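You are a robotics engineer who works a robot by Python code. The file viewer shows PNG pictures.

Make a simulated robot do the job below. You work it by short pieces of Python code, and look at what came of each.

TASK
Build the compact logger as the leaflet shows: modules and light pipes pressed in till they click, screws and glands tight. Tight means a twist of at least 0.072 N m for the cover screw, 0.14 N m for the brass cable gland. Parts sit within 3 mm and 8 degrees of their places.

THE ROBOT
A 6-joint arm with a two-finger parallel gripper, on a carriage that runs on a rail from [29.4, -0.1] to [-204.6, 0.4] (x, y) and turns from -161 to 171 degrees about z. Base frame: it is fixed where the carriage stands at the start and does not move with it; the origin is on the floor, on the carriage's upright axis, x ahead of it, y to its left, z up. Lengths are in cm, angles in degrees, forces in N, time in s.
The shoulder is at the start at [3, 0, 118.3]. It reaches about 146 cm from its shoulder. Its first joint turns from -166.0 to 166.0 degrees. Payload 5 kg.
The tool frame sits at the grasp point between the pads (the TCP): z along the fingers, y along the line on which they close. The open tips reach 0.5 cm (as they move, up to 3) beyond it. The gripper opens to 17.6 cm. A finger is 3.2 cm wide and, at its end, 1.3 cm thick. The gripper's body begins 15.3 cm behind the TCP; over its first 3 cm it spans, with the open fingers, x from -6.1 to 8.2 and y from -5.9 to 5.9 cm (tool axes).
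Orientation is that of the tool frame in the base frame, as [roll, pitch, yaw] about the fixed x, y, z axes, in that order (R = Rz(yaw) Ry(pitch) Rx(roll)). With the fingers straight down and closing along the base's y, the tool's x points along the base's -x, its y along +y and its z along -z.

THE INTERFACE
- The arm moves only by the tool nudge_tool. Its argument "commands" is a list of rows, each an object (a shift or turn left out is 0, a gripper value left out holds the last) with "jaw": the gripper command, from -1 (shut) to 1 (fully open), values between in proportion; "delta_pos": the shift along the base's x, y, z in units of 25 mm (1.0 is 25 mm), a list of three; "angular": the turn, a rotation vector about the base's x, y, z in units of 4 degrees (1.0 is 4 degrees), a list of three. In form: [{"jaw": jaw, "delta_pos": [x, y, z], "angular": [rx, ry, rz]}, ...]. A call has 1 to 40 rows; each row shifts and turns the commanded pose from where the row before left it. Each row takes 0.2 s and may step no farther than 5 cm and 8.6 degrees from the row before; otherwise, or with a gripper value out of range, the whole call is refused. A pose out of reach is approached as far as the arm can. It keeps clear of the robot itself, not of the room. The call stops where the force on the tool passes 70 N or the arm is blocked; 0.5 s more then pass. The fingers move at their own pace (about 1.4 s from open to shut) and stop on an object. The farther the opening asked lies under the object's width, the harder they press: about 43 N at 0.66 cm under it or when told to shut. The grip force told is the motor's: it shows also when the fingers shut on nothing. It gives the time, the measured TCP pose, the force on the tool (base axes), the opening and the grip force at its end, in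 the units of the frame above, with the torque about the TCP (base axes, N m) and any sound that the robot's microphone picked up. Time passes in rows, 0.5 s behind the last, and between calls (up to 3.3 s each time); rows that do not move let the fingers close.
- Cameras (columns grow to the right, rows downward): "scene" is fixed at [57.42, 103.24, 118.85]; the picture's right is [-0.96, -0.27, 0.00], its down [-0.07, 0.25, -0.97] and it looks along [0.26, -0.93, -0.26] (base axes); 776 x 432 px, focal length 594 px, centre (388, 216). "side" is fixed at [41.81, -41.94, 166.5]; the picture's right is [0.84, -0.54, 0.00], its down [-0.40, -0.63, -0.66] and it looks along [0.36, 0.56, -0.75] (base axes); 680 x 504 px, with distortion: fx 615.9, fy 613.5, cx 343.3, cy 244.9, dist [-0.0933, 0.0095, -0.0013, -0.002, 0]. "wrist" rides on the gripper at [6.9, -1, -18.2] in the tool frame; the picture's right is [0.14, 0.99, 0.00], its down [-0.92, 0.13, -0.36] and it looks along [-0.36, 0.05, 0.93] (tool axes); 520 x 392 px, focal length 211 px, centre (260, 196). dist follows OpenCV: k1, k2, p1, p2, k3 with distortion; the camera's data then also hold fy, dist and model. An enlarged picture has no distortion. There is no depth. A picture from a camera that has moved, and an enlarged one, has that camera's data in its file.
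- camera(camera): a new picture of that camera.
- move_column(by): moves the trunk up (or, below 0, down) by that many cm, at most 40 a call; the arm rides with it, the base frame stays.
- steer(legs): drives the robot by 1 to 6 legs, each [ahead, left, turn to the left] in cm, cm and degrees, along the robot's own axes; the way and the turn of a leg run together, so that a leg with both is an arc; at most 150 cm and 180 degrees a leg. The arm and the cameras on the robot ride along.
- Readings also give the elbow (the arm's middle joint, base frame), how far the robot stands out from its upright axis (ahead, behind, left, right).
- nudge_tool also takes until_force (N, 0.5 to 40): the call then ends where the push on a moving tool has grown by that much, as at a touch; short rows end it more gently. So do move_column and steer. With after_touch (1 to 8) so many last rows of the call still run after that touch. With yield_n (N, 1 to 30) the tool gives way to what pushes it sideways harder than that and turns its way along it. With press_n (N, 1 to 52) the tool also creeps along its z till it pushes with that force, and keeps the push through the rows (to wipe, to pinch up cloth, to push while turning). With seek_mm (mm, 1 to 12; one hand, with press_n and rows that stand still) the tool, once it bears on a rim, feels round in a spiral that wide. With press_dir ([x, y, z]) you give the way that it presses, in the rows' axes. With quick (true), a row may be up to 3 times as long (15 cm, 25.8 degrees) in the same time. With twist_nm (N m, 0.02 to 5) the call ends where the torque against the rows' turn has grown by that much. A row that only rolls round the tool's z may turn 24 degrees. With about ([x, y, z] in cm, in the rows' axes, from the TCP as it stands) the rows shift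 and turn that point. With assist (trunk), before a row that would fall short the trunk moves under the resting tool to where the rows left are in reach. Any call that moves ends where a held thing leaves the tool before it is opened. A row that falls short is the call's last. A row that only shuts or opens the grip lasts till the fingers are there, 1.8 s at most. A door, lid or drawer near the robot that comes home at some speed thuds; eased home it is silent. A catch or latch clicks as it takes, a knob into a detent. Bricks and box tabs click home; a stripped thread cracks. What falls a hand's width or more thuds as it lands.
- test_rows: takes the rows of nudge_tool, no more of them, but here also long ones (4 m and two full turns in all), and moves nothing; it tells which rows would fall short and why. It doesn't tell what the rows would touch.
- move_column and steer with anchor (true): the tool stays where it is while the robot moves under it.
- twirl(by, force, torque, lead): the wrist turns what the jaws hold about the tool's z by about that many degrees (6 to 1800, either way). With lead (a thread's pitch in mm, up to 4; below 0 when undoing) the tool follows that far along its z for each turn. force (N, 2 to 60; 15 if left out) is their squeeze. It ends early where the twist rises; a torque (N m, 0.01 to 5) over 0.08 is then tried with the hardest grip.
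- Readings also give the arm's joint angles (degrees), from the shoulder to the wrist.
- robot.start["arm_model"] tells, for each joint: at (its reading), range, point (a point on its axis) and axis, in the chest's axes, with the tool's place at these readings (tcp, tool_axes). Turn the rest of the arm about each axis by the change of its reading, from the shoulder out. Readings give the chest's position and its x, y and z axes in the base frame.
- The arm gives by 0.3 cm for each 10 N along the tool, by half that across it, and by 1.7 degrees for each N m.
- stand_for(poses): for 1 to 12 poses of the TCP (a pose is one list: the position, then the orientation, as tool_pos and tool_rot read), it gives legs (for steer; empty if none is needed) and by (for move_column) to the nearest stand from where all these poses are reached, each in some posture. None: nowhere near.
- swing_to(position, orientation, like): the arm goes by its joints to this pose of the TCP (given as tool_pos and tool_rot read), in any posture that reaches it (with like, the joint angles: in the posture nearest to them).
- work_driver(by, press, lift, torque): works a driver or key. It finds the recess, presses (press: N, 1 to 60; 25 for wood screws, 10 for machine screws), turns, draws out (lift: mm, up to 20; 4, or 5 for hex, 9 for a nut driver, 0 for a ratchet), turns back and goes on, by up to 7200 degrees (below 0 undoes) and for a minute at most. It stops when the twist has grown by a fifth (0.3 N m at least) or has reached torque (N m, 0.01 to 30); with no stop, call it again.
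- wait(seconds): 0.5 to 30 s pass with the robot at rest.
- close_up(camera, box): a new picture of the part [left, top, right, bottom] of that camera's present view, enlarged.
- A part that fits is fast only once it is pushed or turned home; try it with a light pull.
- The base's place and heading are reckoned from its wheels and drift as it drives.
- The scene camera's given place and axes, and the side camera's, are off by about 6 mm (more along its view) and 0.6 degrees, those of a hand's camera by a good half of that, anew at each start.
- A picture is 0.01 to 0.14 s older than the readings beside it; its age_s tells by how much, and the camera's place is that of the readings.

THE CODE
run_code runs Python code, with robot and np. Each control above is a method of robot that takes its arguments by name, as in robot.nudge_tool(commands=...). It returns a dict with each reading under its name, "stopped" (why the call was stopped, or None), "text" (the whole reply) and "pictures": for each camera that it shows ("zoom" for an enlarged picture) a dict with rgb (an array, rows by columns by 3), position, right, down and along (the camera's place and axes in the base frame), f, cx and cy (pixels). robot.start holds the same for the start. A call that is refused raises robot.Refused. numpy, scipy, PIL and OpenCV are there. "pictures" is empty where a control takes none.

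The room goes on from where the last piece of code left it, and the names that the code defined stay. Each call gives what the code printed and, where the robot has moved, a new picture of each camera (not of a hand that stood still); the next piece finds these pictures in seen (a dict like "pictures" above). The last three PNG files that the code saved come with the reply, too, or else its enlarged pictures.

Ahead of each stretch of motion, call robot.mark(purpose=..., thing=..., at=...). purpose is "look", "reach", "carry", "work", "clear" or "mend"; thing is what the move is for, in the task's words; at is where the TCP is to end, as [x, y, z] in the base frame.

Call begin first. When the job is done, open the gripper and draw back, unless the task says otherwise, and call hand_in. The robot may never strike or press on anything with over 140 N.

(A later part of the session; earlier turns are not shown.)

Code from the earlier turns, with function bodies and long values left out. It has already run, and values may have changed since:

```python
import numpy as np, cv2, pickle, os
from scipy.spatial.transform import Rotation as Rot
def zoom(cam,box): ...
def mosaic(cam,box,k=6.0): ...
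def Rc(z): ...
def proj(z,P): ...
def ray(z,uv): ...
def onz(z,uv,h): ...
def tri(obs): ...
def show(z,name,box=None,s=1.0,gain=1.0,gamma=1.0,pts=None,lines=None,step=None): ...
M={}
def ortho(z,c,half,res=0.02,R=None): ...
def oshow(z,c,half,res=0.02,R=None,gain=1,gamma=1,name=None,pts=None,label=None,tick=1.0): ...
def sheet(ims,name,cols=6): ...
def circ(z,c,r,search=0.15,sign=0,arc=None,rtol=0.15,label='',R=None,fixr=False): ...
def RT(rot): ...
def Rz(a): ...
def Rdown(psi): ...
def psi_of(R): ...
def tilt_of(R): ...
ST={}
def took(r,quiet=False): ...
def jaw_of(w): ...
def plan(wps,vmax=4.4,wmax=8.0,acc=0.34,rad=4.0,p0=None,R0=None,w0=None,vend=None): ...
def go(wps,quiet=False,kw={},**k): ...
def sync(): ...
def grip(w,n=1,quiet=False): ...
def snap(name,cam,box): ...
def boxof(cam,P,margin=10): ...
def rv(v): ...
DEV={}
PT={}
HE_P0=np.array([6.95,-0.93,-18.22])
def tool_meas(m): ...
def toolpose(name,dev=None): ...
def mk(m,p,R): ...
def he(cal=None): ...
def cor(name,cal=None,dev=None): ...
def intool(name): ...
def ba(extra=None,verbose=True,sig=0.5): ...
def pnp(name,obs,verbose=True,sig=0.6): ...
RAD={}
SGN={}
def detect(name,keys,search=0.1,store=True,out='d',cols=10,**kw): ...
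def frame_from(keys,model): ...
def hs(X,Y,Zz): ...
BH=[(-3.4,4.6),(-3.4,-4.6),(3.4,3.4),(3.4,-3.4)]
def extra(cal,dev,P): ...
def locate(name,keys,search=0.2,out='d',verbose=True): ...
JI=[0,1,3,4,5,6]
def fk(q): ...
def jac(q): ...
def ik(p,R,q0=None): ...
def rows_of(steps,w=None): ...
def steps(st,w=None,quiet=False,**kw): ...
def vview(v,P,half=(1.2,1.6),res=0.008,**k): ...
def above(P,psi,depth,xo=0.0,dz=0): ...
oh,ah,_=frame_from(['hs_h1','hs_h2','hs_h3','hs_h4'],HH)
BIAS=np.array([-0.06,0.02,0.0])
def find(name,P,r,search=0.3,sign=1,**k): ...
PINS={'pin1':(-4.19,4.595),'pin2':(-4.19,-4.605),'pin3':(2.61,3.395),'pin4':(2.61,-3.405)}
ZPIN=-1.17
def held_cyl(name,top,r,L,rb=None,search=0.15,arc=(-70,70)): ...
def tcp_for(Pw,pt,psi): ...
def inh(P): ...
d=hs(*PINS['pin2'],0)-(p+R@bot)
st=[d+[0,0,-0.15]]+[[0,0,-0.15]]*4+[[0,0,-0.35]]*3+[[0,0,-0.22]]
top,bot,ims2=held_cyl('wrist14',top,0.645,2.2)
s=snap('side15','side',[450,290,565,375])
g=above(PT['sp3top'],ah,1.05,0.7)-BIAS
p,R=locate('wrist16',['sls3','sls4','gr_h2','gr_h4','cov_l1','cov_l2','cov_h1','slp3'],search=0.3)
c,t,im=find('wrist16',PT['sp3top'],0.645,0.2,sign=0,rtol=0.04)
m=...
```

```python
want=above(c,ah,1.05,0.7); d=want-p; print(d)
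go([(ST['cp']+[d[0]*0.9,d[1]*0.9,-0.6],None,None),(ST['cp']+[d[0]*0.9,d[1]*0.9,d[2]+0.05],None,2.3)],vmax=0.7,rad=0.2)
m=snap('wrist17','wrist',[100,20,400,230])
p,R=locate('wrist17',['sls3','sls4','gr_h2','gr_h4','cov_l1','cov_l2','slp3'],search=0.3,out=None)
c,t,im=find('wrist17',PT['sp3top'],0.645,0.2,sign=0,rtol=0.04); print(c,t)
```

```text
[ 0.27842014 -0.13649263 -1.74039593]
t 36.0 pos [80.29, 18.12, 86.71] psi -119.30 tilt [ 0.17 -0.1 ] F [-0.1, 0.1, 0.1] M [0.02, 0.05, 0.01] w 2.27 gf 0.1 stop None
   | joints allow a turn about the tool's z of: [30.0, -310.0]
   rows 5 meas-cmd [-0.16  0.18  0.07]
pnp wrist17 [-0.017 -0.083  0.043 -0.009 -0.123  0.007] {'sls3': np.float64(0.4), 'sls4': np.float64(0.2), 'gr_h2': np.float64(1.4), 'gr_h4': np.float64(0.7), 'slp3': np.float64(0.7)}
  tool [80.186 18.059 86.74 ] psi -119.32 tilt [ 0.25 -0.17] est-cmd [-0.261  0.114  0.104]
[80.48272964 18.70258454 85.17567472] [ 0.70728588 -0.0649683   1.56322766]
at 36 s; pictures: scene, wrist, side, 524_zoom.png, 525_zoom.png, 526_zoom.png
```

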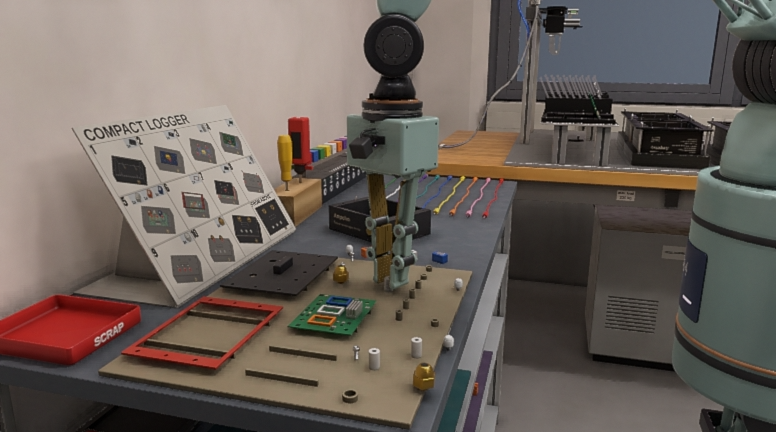

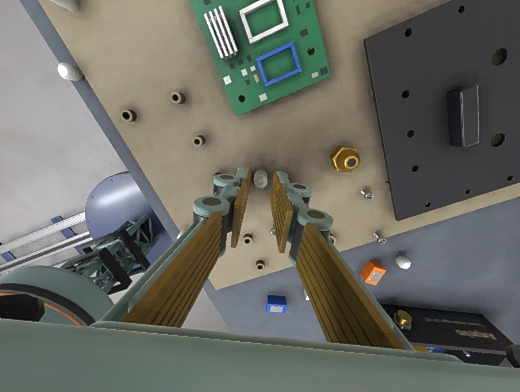

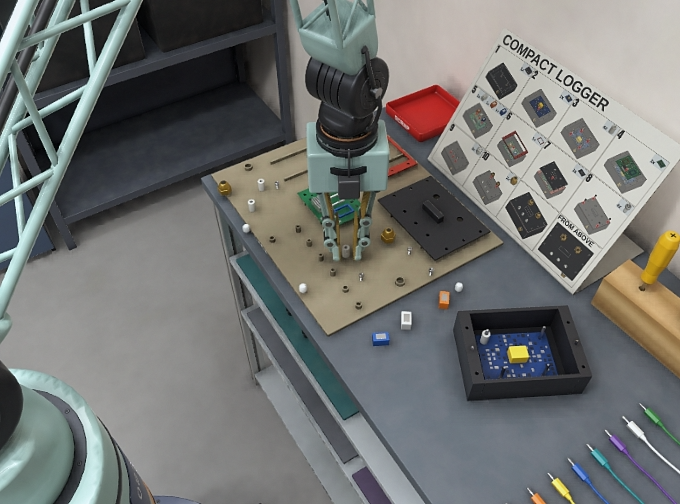

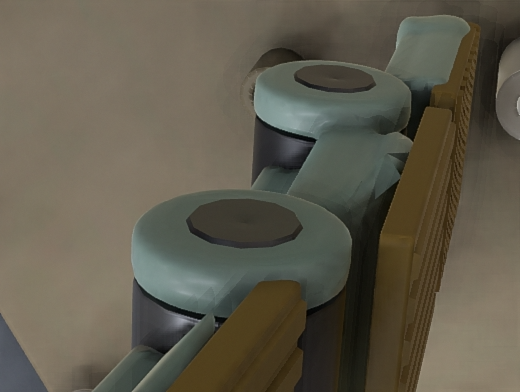

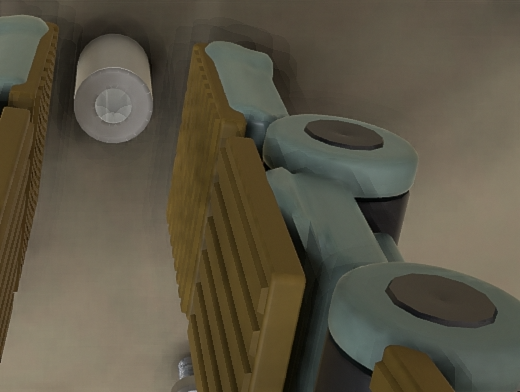

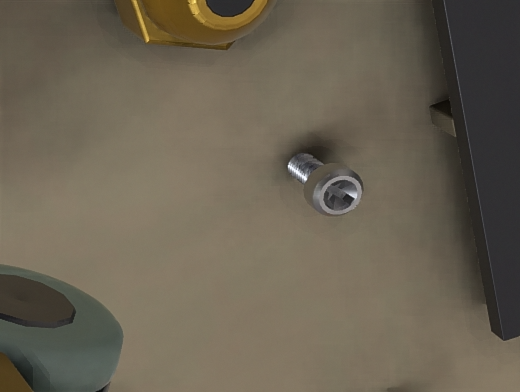

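```python
grip(0.75)
m=snap('wrist18','wrist',[220,145,305,208])
top,bot,ims=held_cyl('wrist18',t,0.645,2.2); print(top,bot)
tgt=tcp_for(hs(*PINS['pin1'],ZPIN+0.55),bot,ah)-BIAS
robot.mark(purpose='carry',thing='spacer',at=(tgt-[0,0,1.8]).round(1).tolist())
c=ST['cp']
go([(np.r_[c[:2],94.0],None,None),(np.r_[tgt[:2],94.8],ah,None),(tgt,None,None)],rad=[4,1.6],vend=0.5)
m=snap('wrist19','wrist',[100,100,380,240])
p,R=locate('wrist19',['hs_h1','hs_h2','hs_h3','dw1','pin2','pin4'],search=0.35)
top,bot,ims2=held_cyl('wrist19',top,0.645,2.2); print(top,bot)
print('top',inh(p+R@top).round(3),'bot',inh(p+R@bot).round(3))
sheet(ims+ims2,'e'); show(m,'a',s=0.6,gamma=0.6)
```

```text
t 37.3 pos [80.29, 18.11, 86.73] psi -119.30 tilt [ 0.17 -0.1 ] F [-0.4, -0.1, -0.1] M [0.01, 0.0, 0.01] w 1.27 gf 24.2 stop None
   | mean force: [0.14, 0.09, -0.09] | joints allow a turn about the tool's z of: [30.0, -310.0]
[0.71012799 0.03349097 1.56322766] [0.71825348 0.01063488 3.76322766]
t 40.5 pos [96.97, -13.87, 90.99] psi -119.30 tilt [ 0.17 -0.1 ] F [0.2, 0.0, -0.3] M [0.0, -0.04, 0.01] w 1.27 gf 23.9 stop None
   | joints allow a turn about the tool's z of: [60.0, -280.0]
   rows 14 meas-cmd [-0.08 -0.02  0.07]
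pnp wrist19 [-0.034 -0.07  -0.004 -0.049 -0.067 -0.079] {'hs_h1': np.float64(0.4), 'hs_h2': np.float64(0.4), 'hs_h3': np.float64(0.4), 'dw1': np.float64(0.3), 'pin2': np.float64(1.6), 'pin4': np.float64(0.6)}
  tool [ 96.893 -13.869  90.993] psi -119.39 tilt [ 0.19 -0.21] est-cmd [-0.157 -0.019  0.074]
[0.70863558 0.03230747 1.56322766] [0.71840299 0.01286405 3.76322766]
top [-4.097  4.562  1.653] bot [-4.103  4.553 -0.547]
at 41 s; pictures: scene, wrist, side, d.png, e.png, a.png
```

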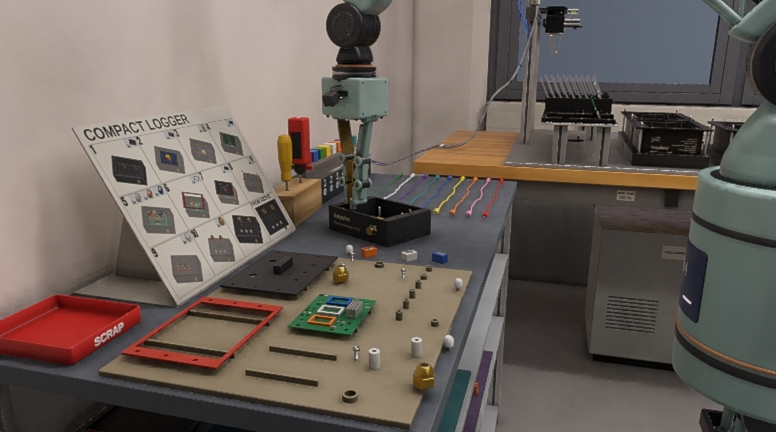

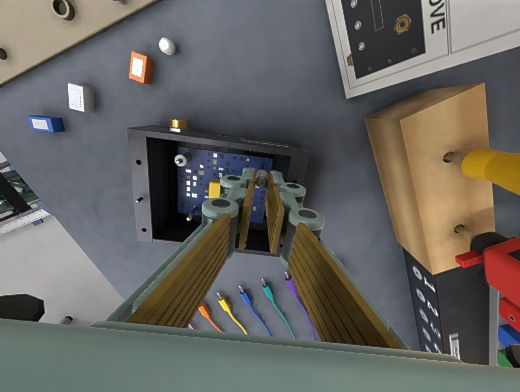

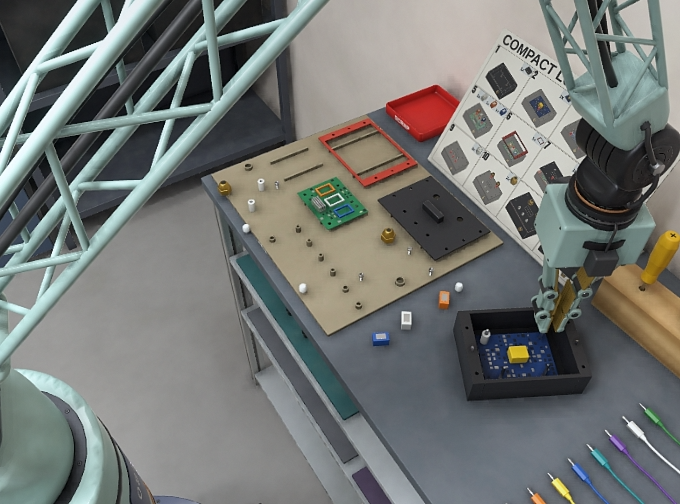

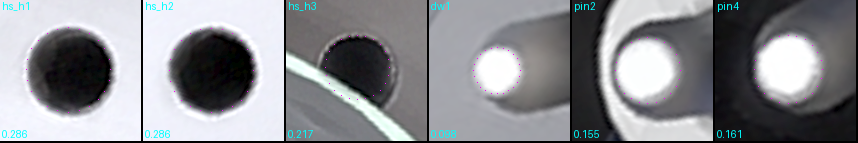

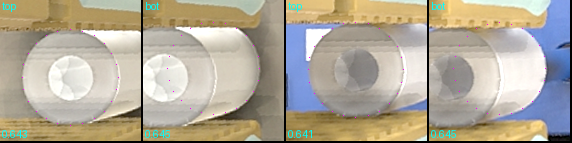

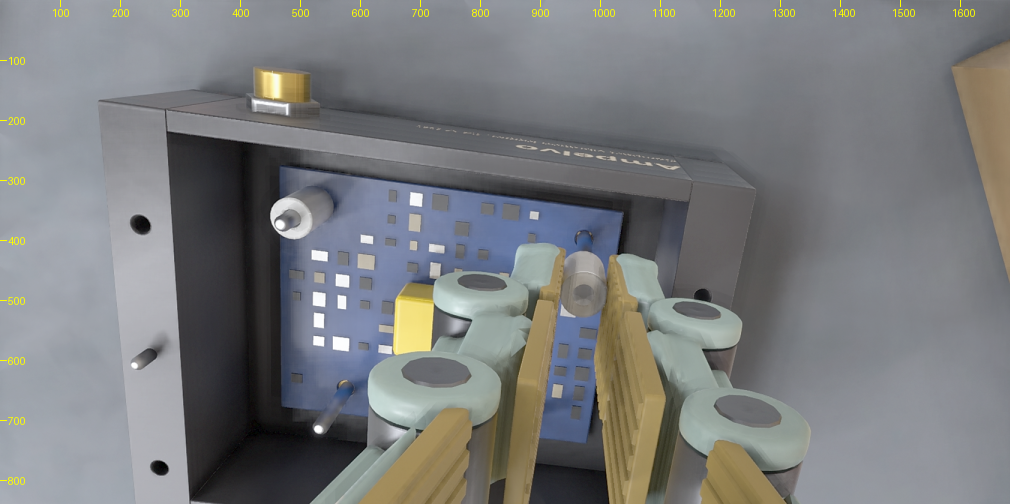

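```python
snap('wrist19d','wrist',[360,70,520,380]); DEV['wrist19d']=DEV['wrist19'].copy()
d=hs(*PINS['pin1'],0)-(p+R@bot); d[2]=0; print(d)
st=[d*0.8+[0,0,-0.15]]+[[0,0,-0.15]]*4+[[0,0,-0.35]]*2+[[0,0,-0.3]]
r=steps(st,until_force=4)
m=snap('wrist20','wrist',[100,100,380,240])
p,R=locate('wrist20',['hs_h1','hs_h2','dw1','pin2','pin4'],search=0.25,out=None)
top,bot,ims2=held_cyl('wrist20',top,0.645,2.2); print(top,bot)
print('top',inh(p+R@top).round(3),'bot',inh(p+R@bot).round(3))
show(m,'a',[800,300,1250,650],s=1.3,gamma=0.6)
```

```text
[0.07921572 0.05529058 0.        ]
t 42.6 pos [97.09, -13.8, 89.38] psi -119.30 tilt [ 0.21 -0.23] F [0.8, -1.8, 1.2] M [0.0, -0.02, 0.03] w 1.27 gf 23.1 stop None
   | joints allow a turn about the tool's z of: [60.0, -280.0]
   meas-cmd [-0.02  0.01  0.21]
pnp wrist20 [-0.047  0.057 -0.002 -0.055 -0.003 -0.087] {'hs_h1': np.float64(0.7), 'dw1': np.float64(0.3), 'pin2': np.float64(1.5), 'pin4': np.float64(0.6)}
  tool [ 96.952 -13.768  89.397] psi -119.42 tilt [ 0.15 -0.3 ] est-cmd [-0.162  0.038  0.229]
[0.72286865 0.04001001 1.56322766] [0.71439216 0.01344285 3.76322766]
top [-4.225  4.572  0.057] bot [-4.209  4.556 -2.143]
at 43 s; pictures: scene, wrist, side, a.png
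```

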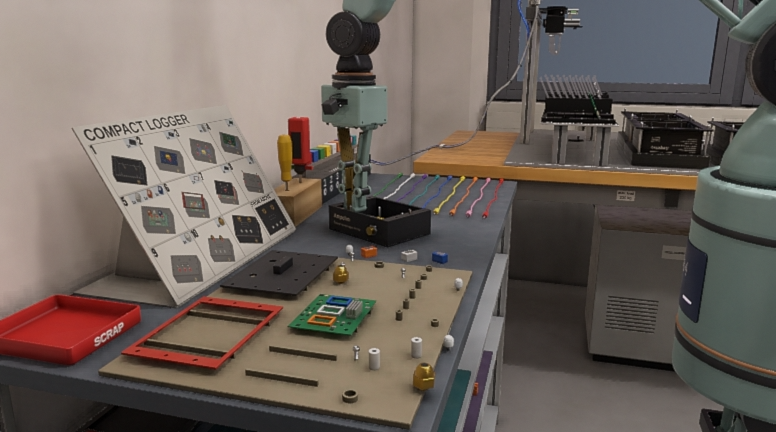

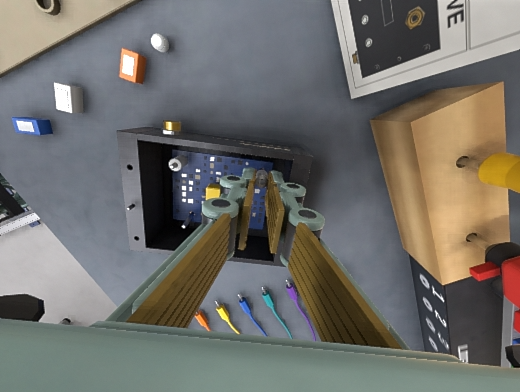

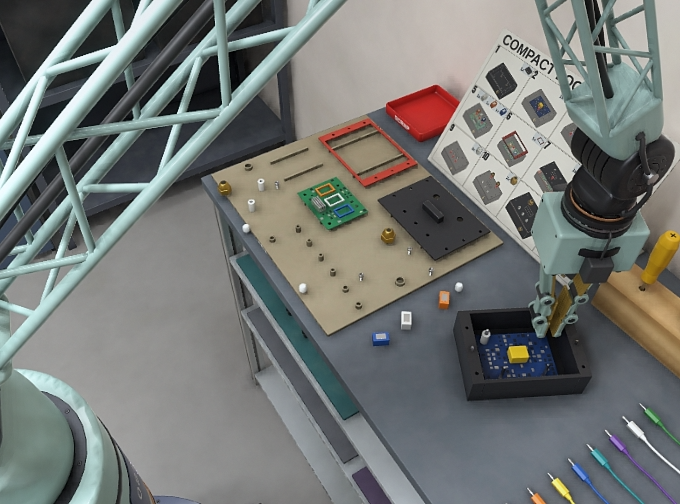

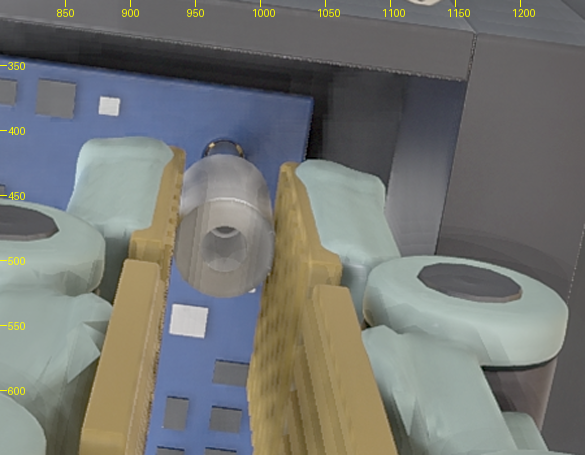

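```python
robot.mark(purpose='clear',thing='spacer',at=(ST['cp']+[0,0,4]).round(1).tolist())
grip(1.75,quiet=True)
BIAS=np.array([-0.14,0.02,0.1])
psi2=ah+90
g=above(PT['sp2top'],psi2,1.0,0.15)-BIAS
robot.mark(purpose='reach',thing='spacer',at=g.round(1).tolist())
c=ST['cp']
go([(np.r_[c[:2],94.2],None,1.75),(g+[0,0,6.0],psi2,2.4),(g+[0,0,1.5],None,2.4)],rad=[2,3],vend=0.5)
m=snap('wrist21','wrist',[120,60,420,260])
p,R=locate('wrist21',['slp3','slg2','gland1top','sp1top','sls4'],search=0.35)
c,t,im=find('wrist21',PT['sp2top'],0.645,0.25,sign=0,rtol=0.04); print(c,t); show(m,'a',s=0.5,gamma=0.8,pts=[proj(cor('wrist21'),c)])
```

```text
t 47.8 pos [71.74, 37.85, 88.58] psi -29.40 tilt [ 0.09 -0.05] F [1.2, 0.1, -0.7] M [0.02, 0.05, 0.03] w 2.3 gf 0.0 stop None
   | joints allow a turn about the tool's z of: [100.0, -240.0]
   rows 19 meas-cmd [-0.01 -0.06  0.3 ]
pnp wrist21 [-0.053 -0.033  0.002  0.035 -0.039  0.075] {'slp3': np.float64(1.2), 'slg2': np.float64(0.1), 'gland1top': np.float64(0.5), 'sp1top': np.float64(1.4), 'sls4': np.float64(2.7)}
  tool [71.721 37.848 88.579] psi -29.33 tilt [ 0.1  -0.01] est-cmd [-0.028 -0.057  0.3  ]
[71.47850938 38.014221   85.17825451] [0.29844831 0.02330816 3.39980878]
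at 48 s; pictures: scene, wrist, side, d.png, a.png
```

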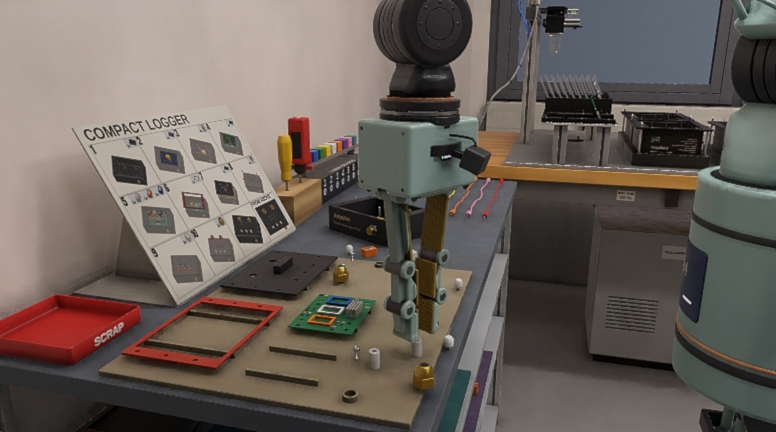

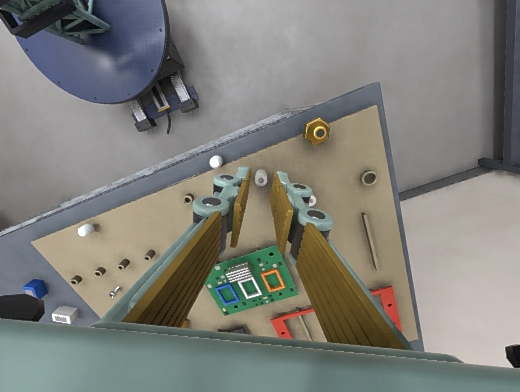

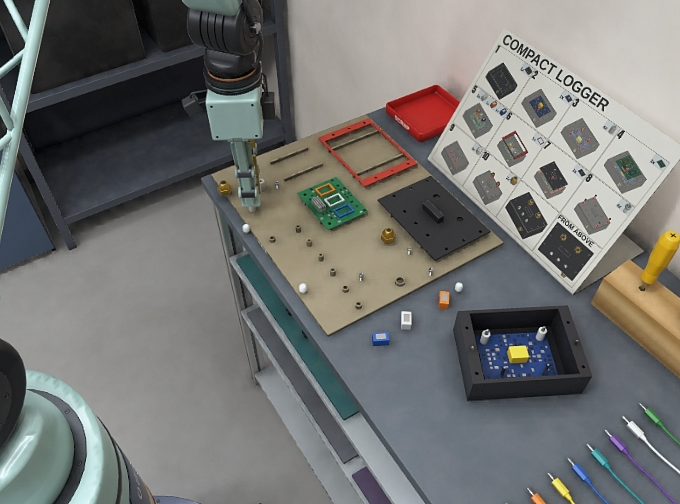

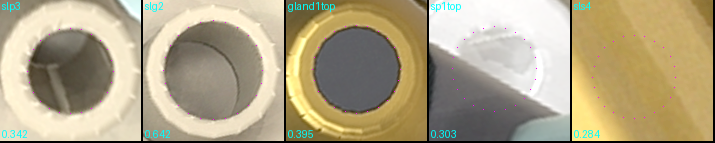

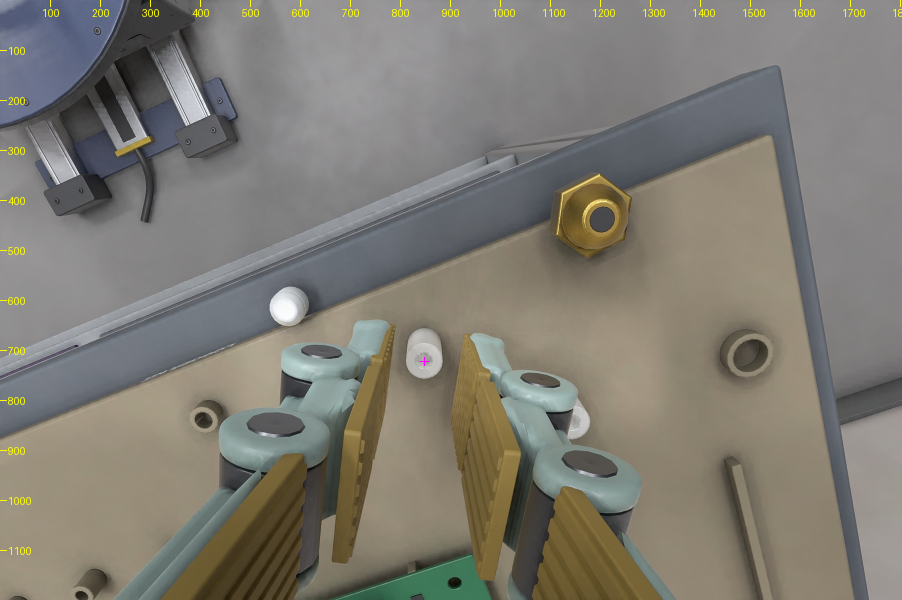

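```python
def descend_to(want,p,w=None,gain=0.9,zs=0.05):
    d=want-p; xy=d[:2]*gain
    return go([(ST['cp']+[xy[0],xy[1],d[2]*0.4],None,None),(ST['cp']+[xy[0],xy[1],d[2]+zs],None,w)],vmax=0.7,rad=0.2)
descend_to(above(c,psi2,0.95,0.25),p)
m=snap('wrist22','wrist',[150,100,400,230])
p,R=locate('wrist22',['slp3','slg2','gland1top'],search=0.3,out=None)
c,t,im=find('wrist22',PT['sp2top'],0.645,0.2,sign=0,rtol=0.04); print(c,t)
assert abs(t[1])<0.2 and np.linalg.norm(c-PT['sp2top'])<0.15
grip(0.75)
m=snap('wrist23','wrist',[220,145,305,208])
top,bot,ims=held_cyl('wrist23',t,0.645,2.2); print(top,bot)
assert abs(ST['w']-1.28)<0.1
tgt=tcp_for(hs(*PINS['pin3'],ZPIN+0.55),bot,psi2)-BIAS
robot.mark(purpose='carry',thing='spacer',at=(tgt-[0,0,3.3]).round(1).tolist())
c=ST['cp']
go([(np.r_[c[:2],94.0],None,None),(np.r_[tgt[:2],95.0],psi2,None),(tgt,None,None)],rad=[4,1.6],vend=0.5)
m=snap('wrist24','wrist',[170,40,420,240])
p,R=locate('wrist24',['hs_h1','hs_h2','dw1','pin2','pin4'],search=0.35)
top,bot,ims2=held_cyl('wrist24',top,0.645,2.2); print(top,bot)
print('top',inh(p+R@top).round(3),'bot',inh(p+R@bot).round(3))
sheet(ims+ims2,'e'); show(m,'a',s=0.55,gamma=0.6)
```

```text
t 49.1 pos [71.73, 38.09, 86.89] psi -29.40 tilt [ 0.04 -0.14] F [0.1, 0.0, -0.5] M [-0.01, 0.02, -0.04] w 2.3 gf 0.2 stop None
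   | joints allow a turn about the tool's z of: [100.0, -240.0]
   rows 5 meas-cmd [0.   0.14 0.21]
pnp wrist22 [-0.074 -0.042 -0.058  0.089 -0.033  0.027] {'slp3': np.float64(0.3), 'slg2': np.float64(0.3), 'gland1top': np.float64(0.6)}
  tool [71.663 37.991 86.857] psi -29.38 tilt [ 0.04 -0.05] est-cmd [-0.065  0.046  0.179]
[71.46583907 38.02145453 85.17825451] [ 0.18818546 -0.06933503  1.67868556]
t 49.9 pos [71.74, 38.08, 86.91] psi -29.40 tilt [ 0.09 -0.05] F [0.5, -0.7, 0.8] M [-0.02, 0.01, -0.02] w 1.28 gf 23.3 stop None
   | mean force: [0.06, -0.28, -0.12] | joints allow a turn about the tool's z of: [100.0, -240.0]
[0.20302636 0.02425188 1.67868556] [0.20146318 0.03002946 3.87868556]
t 54.3 pos [93.24, -18.74, 90.85] psi -29.40 tilt [ 0.09 -0.05] F [0.3, 0.2, -0.4] M [-0.01, 0.02, 0.01] w 1.28 gf 23.2 stop None
   | joints allow a turn about the tool's z of: [150.0, -180.0]
   rows 20 meas-cmd [-0.06 -0.03 -0.08]
pnp wrist24 [ 0.106  0.007  0.035  0.017 -0.013 -0.007] {'hs_h1': np.float64(0.4), 'hs_h2': np.float64(0.2), 'dw1': np.float64(0.3), 'pin2': np.float64(0.9), 'pin4': np.float64(0.5)}
  tool [ 93.366 -18.696  90.886] psi -29.39 tilt [ 0.08 -0.08] est-cmd [ 0.069  0.015 -0.048]
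[0.20729677 0.02712059 1.67868556] [0.19917299 0.02784523 3.87868556]
top [2.515 3.578 1.432] bot [ 2.516  3.59  -0.768]
at 54 s; pictures: scene, wrist, side, d.png, e.png, a.png
```

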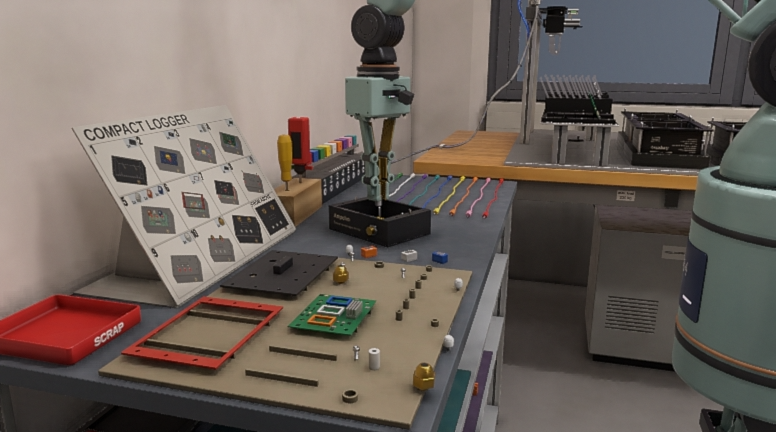

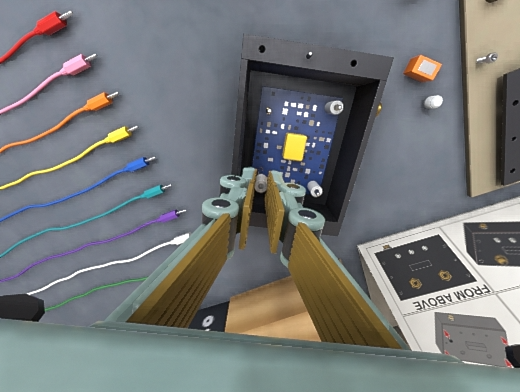

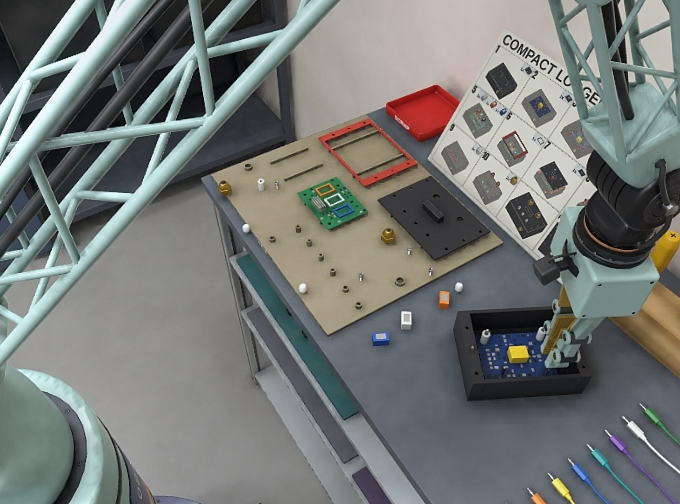

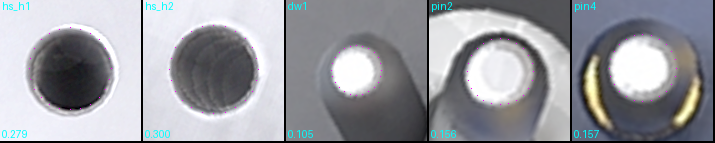

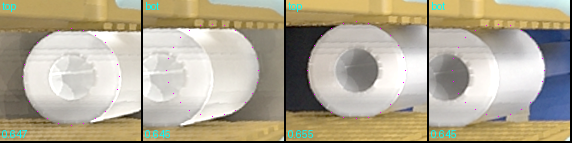

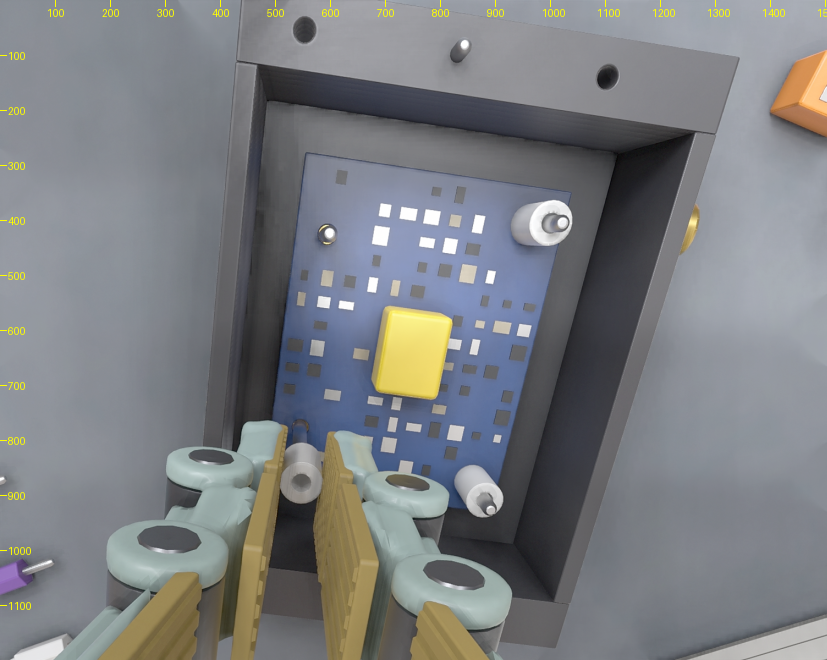

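```python
CNT=[30]
def wsnap(box):
    CNT[0]+=1; n='w%d'%CNT[0]; snap(n,'wrist',box); return n
def align(pt,target,keys,box,tol=0.07,dz=-0.1,maxit=3,p=None,R=None,gain=0.85):
    """bring tool-frame point pt over world target (xy)"""
    for it in range(maxit+1):
        d=np.array(target)-(p+R@pt); d[2]=0; print('  error',(-d@Rz(ah)).round(3),'z above',round((p+R@pt)[2]-target[2],2))
        if np.linalg.norm(d)<tol or it==maxit: return p,R,d
        steps([d*gain*0.6+[0,0,dz*0.5],d*gain*0.4+[0,0,dz*0.5]],quiet=True)
        n=wsnap(box); p,R=locate(n,keys,search=0.25,out=None,verbose=False); dz*=0.3
KB=['hs_h1','hs_h2','dw1','pin2','pin4','pin1']
p,R,d=align(bot,hs(*PINS['pin3'],ZPIN),KB,[220,40,380,210],p=p,R=R,maxit=2)
assert np.linalg.norm(d)<0.11
h=inh(p+R@bot)[2]; rest=(-3.95)-h+0.75
st=[d*0.5+[0,0,-0.15]]+[[0,0,-0.15]]*4+[[0,0,rest/6]]*6
r=steps(st,until_force=4)
n=wsnap([220,20,400,215]); p,R=locate(n,KB,search=0.25,out=None)
print('bot',inh(p+R@bot).round(3))
show(M[n],'a',[50,800,700,1170],s=1.0,gamma=0.6)
```

```text
error [-0.094  0.195  0.   ] z above 0.4
  error [-0.024  0.051  0.   ] z above 0.44
t 57.5 pos [93.08, -18.73, 89.0] psi -29.40 tilt [0. 0.] F [0.4, 0.3, 0.7] M [-0.04, 0.07, 0.0] w 1.28 gf 23.1 stop stopped in row 10: the force on the tool changed by as much as was asked; the commanded pose now lies on the row's line, as far along as the tool got
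   | joints allow a turn about the tool's z of: [150.0, -180.0] | stopped in row 10: the force on the tool changed by as much as was asked; the commanded pose now lies on the row's line, as far along as the tool got
   meas-cmd [-0.   -0.03  1.39]
pnp w32 [ 0.033 -0.001 -0.027 -0.036  0.014 -0.026] {'hs_h1': np.float64(0.7), 'hs_h2': np.float64(0.4), 'dw1': np.float64(1.5), 'pin2': np.float64(1.0), 'pin4': np.float64(0.5), 'pin1': np.float64(0.1)}
  tool [ 93.149 -18.727  88.988] psi -29.40 tilt [-0.   -0.06] est-cmd [ 0.064 -0.029 -0.012]
bot [ 2.65   3.41  -2.666]
at 57 s; pictures: scene, wrist, side, a.png
```

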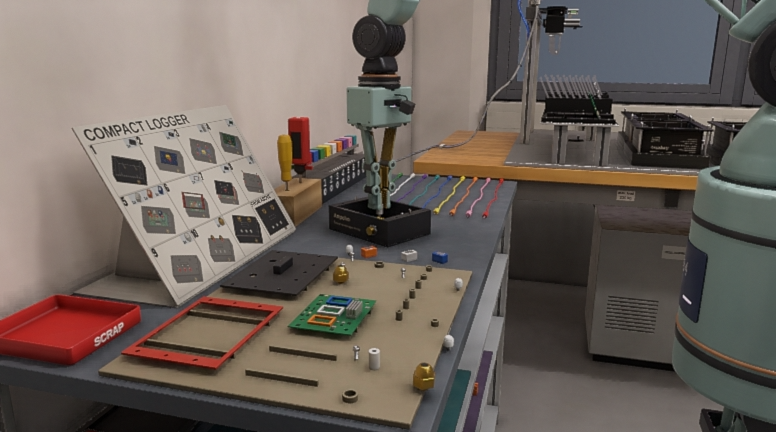

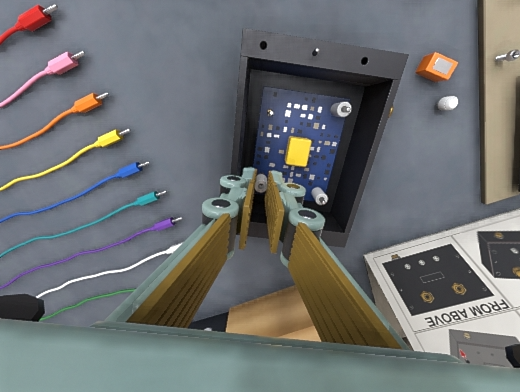

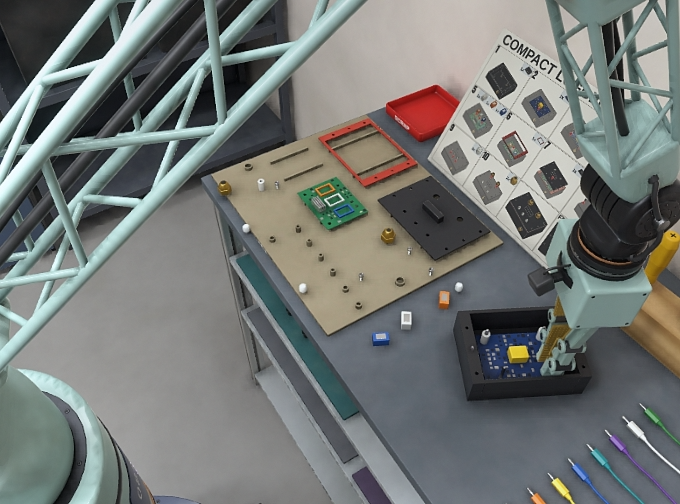

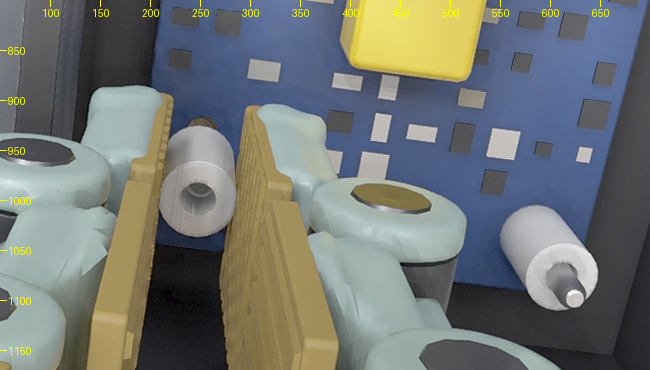

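```python
robot.mark(purpose='clear',thing='spacer',at=(ST['cp']+[0,0,4]).round(1).tolist())
grip(1.8,quiet=True)
n=wsnap([220,150,340,215]); show(M[n],'e',s=0.8,gamma=0.6)
BIAS=np.array([-0.05,0.0,0.12])
g=above(PT['sp1top'],psi2,1.0,0.2)-BIAS
robot.mark(purpose='reach',thing='spacer',at=g.round(1).tolist())
c=ST['cp']
go([(np.r_[c[:2],94.4],None,1.8),(g+[0,0,6.0],psi2,2.4),(g+[0,0,1.5],None,2.4)],rad=[2,3],vend=0.5)
n=wsnap([120,60,420,260])
KT=['slp3','slg2','gland1top','sls4','gr_h2']
p,R=locate(n,KT,search=0.35)
c,t,im=find(n,PT['sp1top'],0.645,0.25,sign=0,rtol=0.04); print(c,t); show(M[n],'a',s=0.45,gamma=0.8,pts=[proj(cor(n),c)])
```

```text
t 62.7 pos [75.65, 41.96, 88.14] psi -29.50 tilt [-0.05 -0.09] F [-0.4, -0.2, 0.2] M [0.02, 0.02, 0.01] w 2.39 gf 0.0 stop None
   | joints allow a turn about the tool's z of: [100.0, -240.0]
   rows 20 meas-cmd [-0.25 -0.14 -0.12]
pnp w34 [-0.084 -0.052 -0.025  0.027 -0.025  0.002] {'slp3': np.float64(0.5), 'slg2': np.float64(0.0), 'gland1top': np.float64(0.3), 'sls4': np.float64(0.4)}
  tool [75.697 41.917 88.164] psi -29.49 tilt [ 0.02 -0.06] est-cmd [-0.204 -0.179 -0.096]
[75.66754648 42.2094901  85.18022624] [0.17183208 0.24214576 2.98323569]
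at 63 s; pictures: scene, wrist, side, e.png, d.png, a.png
```

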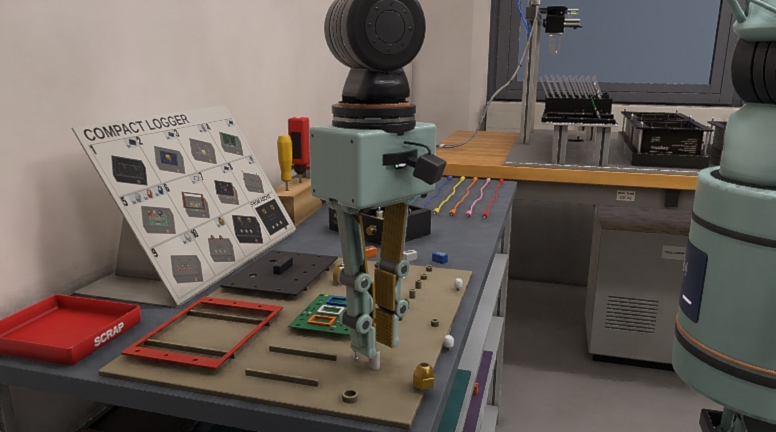

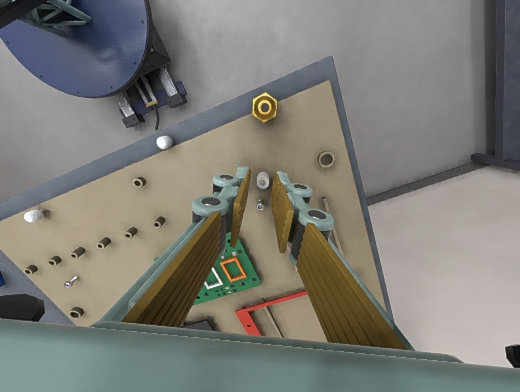

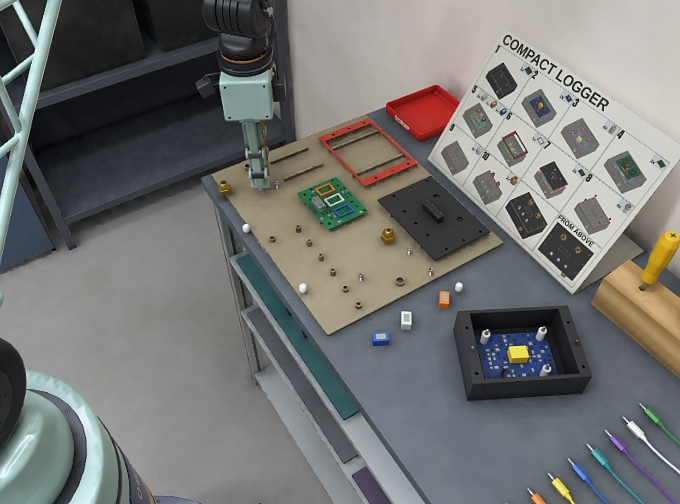

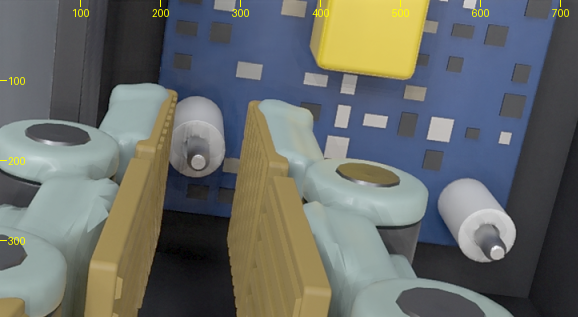

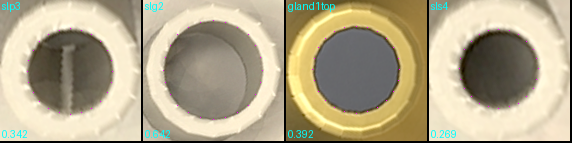

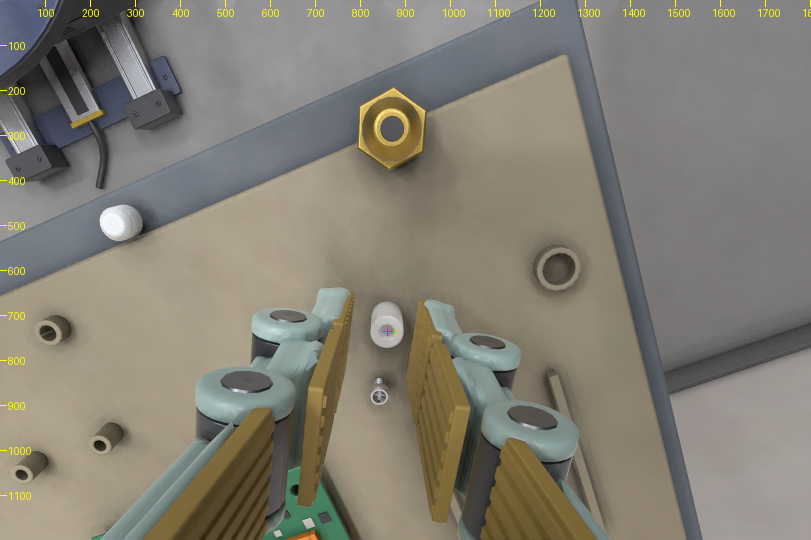

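```python
descend_to(above(c,psi2,0.95,0.2),p,gain=0.8,zs=0)
n=wsnap([120,80,360,215])
p,R=locate(n,['slp3','slg2','gland1top'],search=0.3,out=None)
c,t,im=find(n,PT['sp1top'],0.645,0.2,sign=0,rtol=0.04); print(c,t)
assert abs(t[1])<0.2 and np.linalg.norm(c-PT['sp1top'])<0.15
grip(0.75)
n=wsnap([220,145,305,208])
top,bot,ims=held_cyl(n,t,0.645,2.2); print(top,bot)
assert abs(ST['w']-1.28)<0.1
tgt=tcp_for(hs(*PINS['pin4'],ZPIN+0.55),bot,psi2)
robot.mark(purpose='carry',thing='spacer',at=(tgt-[0,0,2.5]).round(1).tolist())
c=ST['cp']
go([(np.r_[c[:2],94.0],None,None),(np.r_[tgt[:2],95.0],psi2,None),(tgt,None,None)],rad=[4,1.6],vend=0.5)
n=wsnap([200,80,400,240])
KB=['hs_h1','hs_h2','dw1','pin2']
p,R=locate(n,KB,search=0.35)
top,bot,ims2=held_cyl(n,top,0.645,2.2); print(top,bot)
print('top',inh(p+R@top).round(3),'bot',inh(p+R@bot).round(3))
sheet(ims+ims2,'e'); show(M[n],'a',s=0.55,gamma=0.6)
```

```text
t 63.8 pos [75.82, 42.24, 86.91] psi -29.50 tilt [-0.05 -0.09] F [-0.5, 0.7, -0.8] M [0.0, 0.06, -0.02] w 2.39 gf 0.1 stop None
   | joints allow a turn about the tool's z of: [100.0, -240.0]
   rows 4 meas-cmd [-0.2  -0.01 -0.12]
pnp w35 [-0.051 -0.057  0.007  0.06  -0.021  0.014] {'slp3': np.float64(0.1), 'slg2': np.float64(0.3), 'gland1top': np.float64(0.4)}
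  tool [75.76  42.173 86.891] psi -29.50 tilt [-0.07 -0.03] est-cmd [-0.257 -0.079 -0.135]
[75.66403853 42.21455654 85.18022624] [ 0.10241379 -0.0090762   1.7112725 ]
t 64.6 pos [75.83, 42.31, 86.98] psi -29.50 tilt [-0.05 -0.09] F [0.5, -0.2, 1.0] M [-0.01, 0.02, 0.01] w 1.27 gf 25.1 stop None
   | mean force: [0.03, -0.31, 0.52] | joints allow a turn about the tool's z of: [100.0, -240.0]
[0.2057019  0.02281451 1.7112725 ] [0.18246966 0.03485785 3.9112725 ]
t 68.8 pos [87.25, -15.29, 91.01] psi -29.40 tilt [-0.19 -0.13] F [-1.2, -0.2, 1.2] M [0.06, 0.0, 0.03] w 1.27 gf 24.7 stop None
   | joints allow a turn about the tool's z of: [150.0, -190.0]
   rows 19 meas-cmd [ 0.06  0.09 -0.06]
pnp w37 [ 0.103  0.034  0.023  0.002 -0.032 -0.018] {'hs_h1': np.float64(0.5), 'hs_h2': np.float64(0.1), 'dw1': np.float64(0.5), 'pin2': np.float64(0.4)}
  tool [ 87.36  -15.257  91.075] psi -29.48 tilt [-0.08 -0.16] est-cmd [0.165 0.124 0.009]
[0.20385892 0.02130619 1.7112725 ] [0.18272857 0.03430828 3.9112725 ]
top [ 2.439 -3.342  1.589] bot [ 2.433 -3.321 -0.611]
at 69 s; pictures: scene, wrist, side, d.png, e.png, a.png
```

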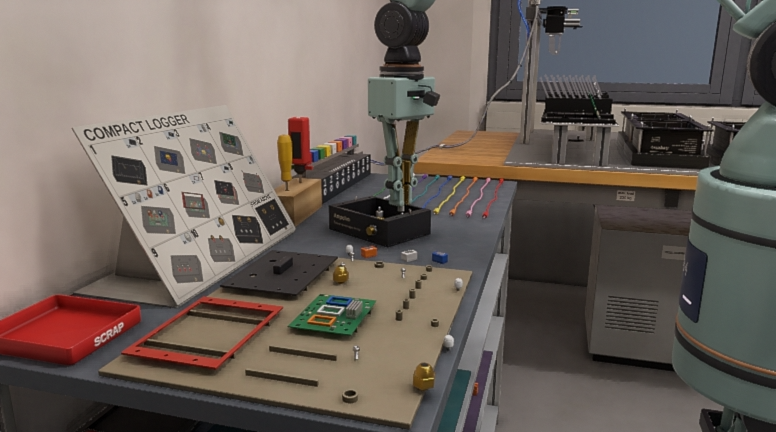

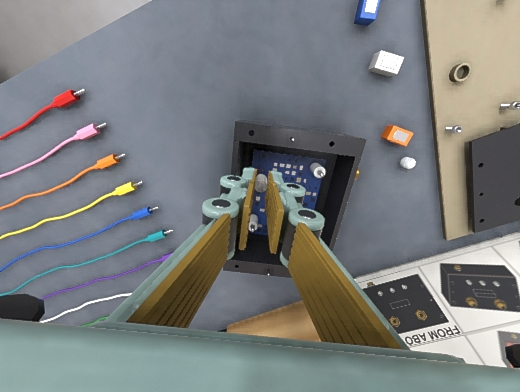

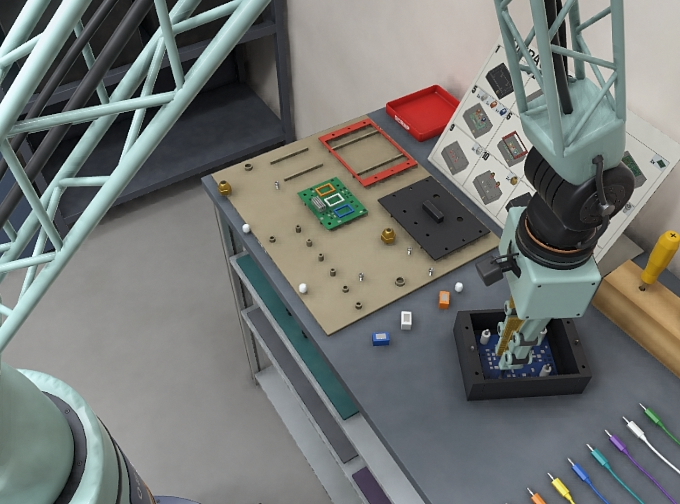

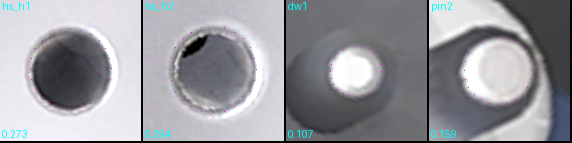

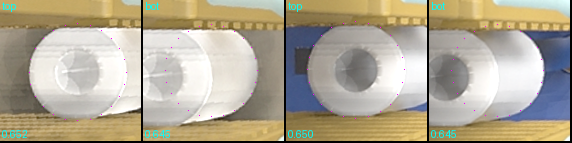

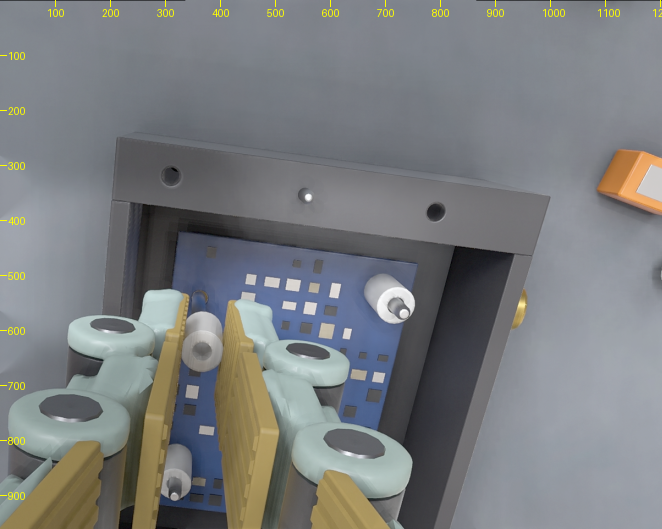

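```python
KB=['hs_h1','hs_h2','dw1','pin2','pin3']
p,R,d=align(bot,hs(*PINS['pin4'],ZPIN),KB,[230,110,360,240],p=p,R=R,maxit=2)
assert np.linalg.norm(d)<0.11
h=inh(p+R@bot)[2]; rest=(-3.3)-h+0.75
st=[d*0.5+[0,0,-0.15]]+[[0,0,-0.15]]*4+[[0,0,rest/5]]*5
r=steps(st,until_force=5)
n=wsnap([220,100,370,240]); p,R=locate(n,KB,search=0.25,out=None)
print('bot',inh(p+R@bot).round(3))
show(M[n],'a',[50,350,700,650],s=1.0,gamma=0.6)
og,ag,_=frame_from(['gr_h1','gr_h2','gr_h3','gr_h4'],BH); print(og,ag)
ims=[oshow(cor(v),og+[0,0,h],(5,6.2),0.02,R=Rz(ag),label=v+' %g'%h,tick=1) for v,h in (('wrist16',1.8),('side0',1.8),('wrist16',0.5),('side0',0.5))]
sheet(ims,'b',4)
```

```text
error [-0.177  0.084  0.   ] z above 0.56
  error [ 0.064 -0.033  0.   ] z above 0.43
  error [ 0.069 -0.03   0.   ] z above 0.41
t 72.5 pos [87.11, -15.31, 88.85] psi -29.40 tilt [-0.14 -0.04] F [1.7, 1.6, -0.3] M [0.02, 0.02, 0.02] w 1.27 gf 24.6 stop stopped in row 10: the force on the tool changed by as much as was asked; the commanded pose now lies on the row's line, as far along as the tool got
   | joints allow a turn about the tool's z of: [150.0, -190.0] | stopped in row 10: the force on the tool changed by as much as was asked; the commanded pose now lies on the row's line, as far along as the tool got
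   meas-cmd [-0.03  0.11  0.45]
pnp w40 [ 0.074  0.022  0.034 -0.    -0.04   0.023] {'hs_h1': np.float64(0.6), 'hs_h2': np.float64(0.2), 'dw1': np.float64(0.3), 'pin2': np.float64(0.7)}
  tool [ 87.183 -15.31   88.868] psi -29.45 tilt [-0.04 -0.02] est-cmd [0.043 0.112 0.018]
bot [ 2.556 -3.452 -2.819]
[85.01539149 30.83660368 83.97595764] 0.004742477238997116
at 73 s; pictures: scene, wrist, side, a.png
```

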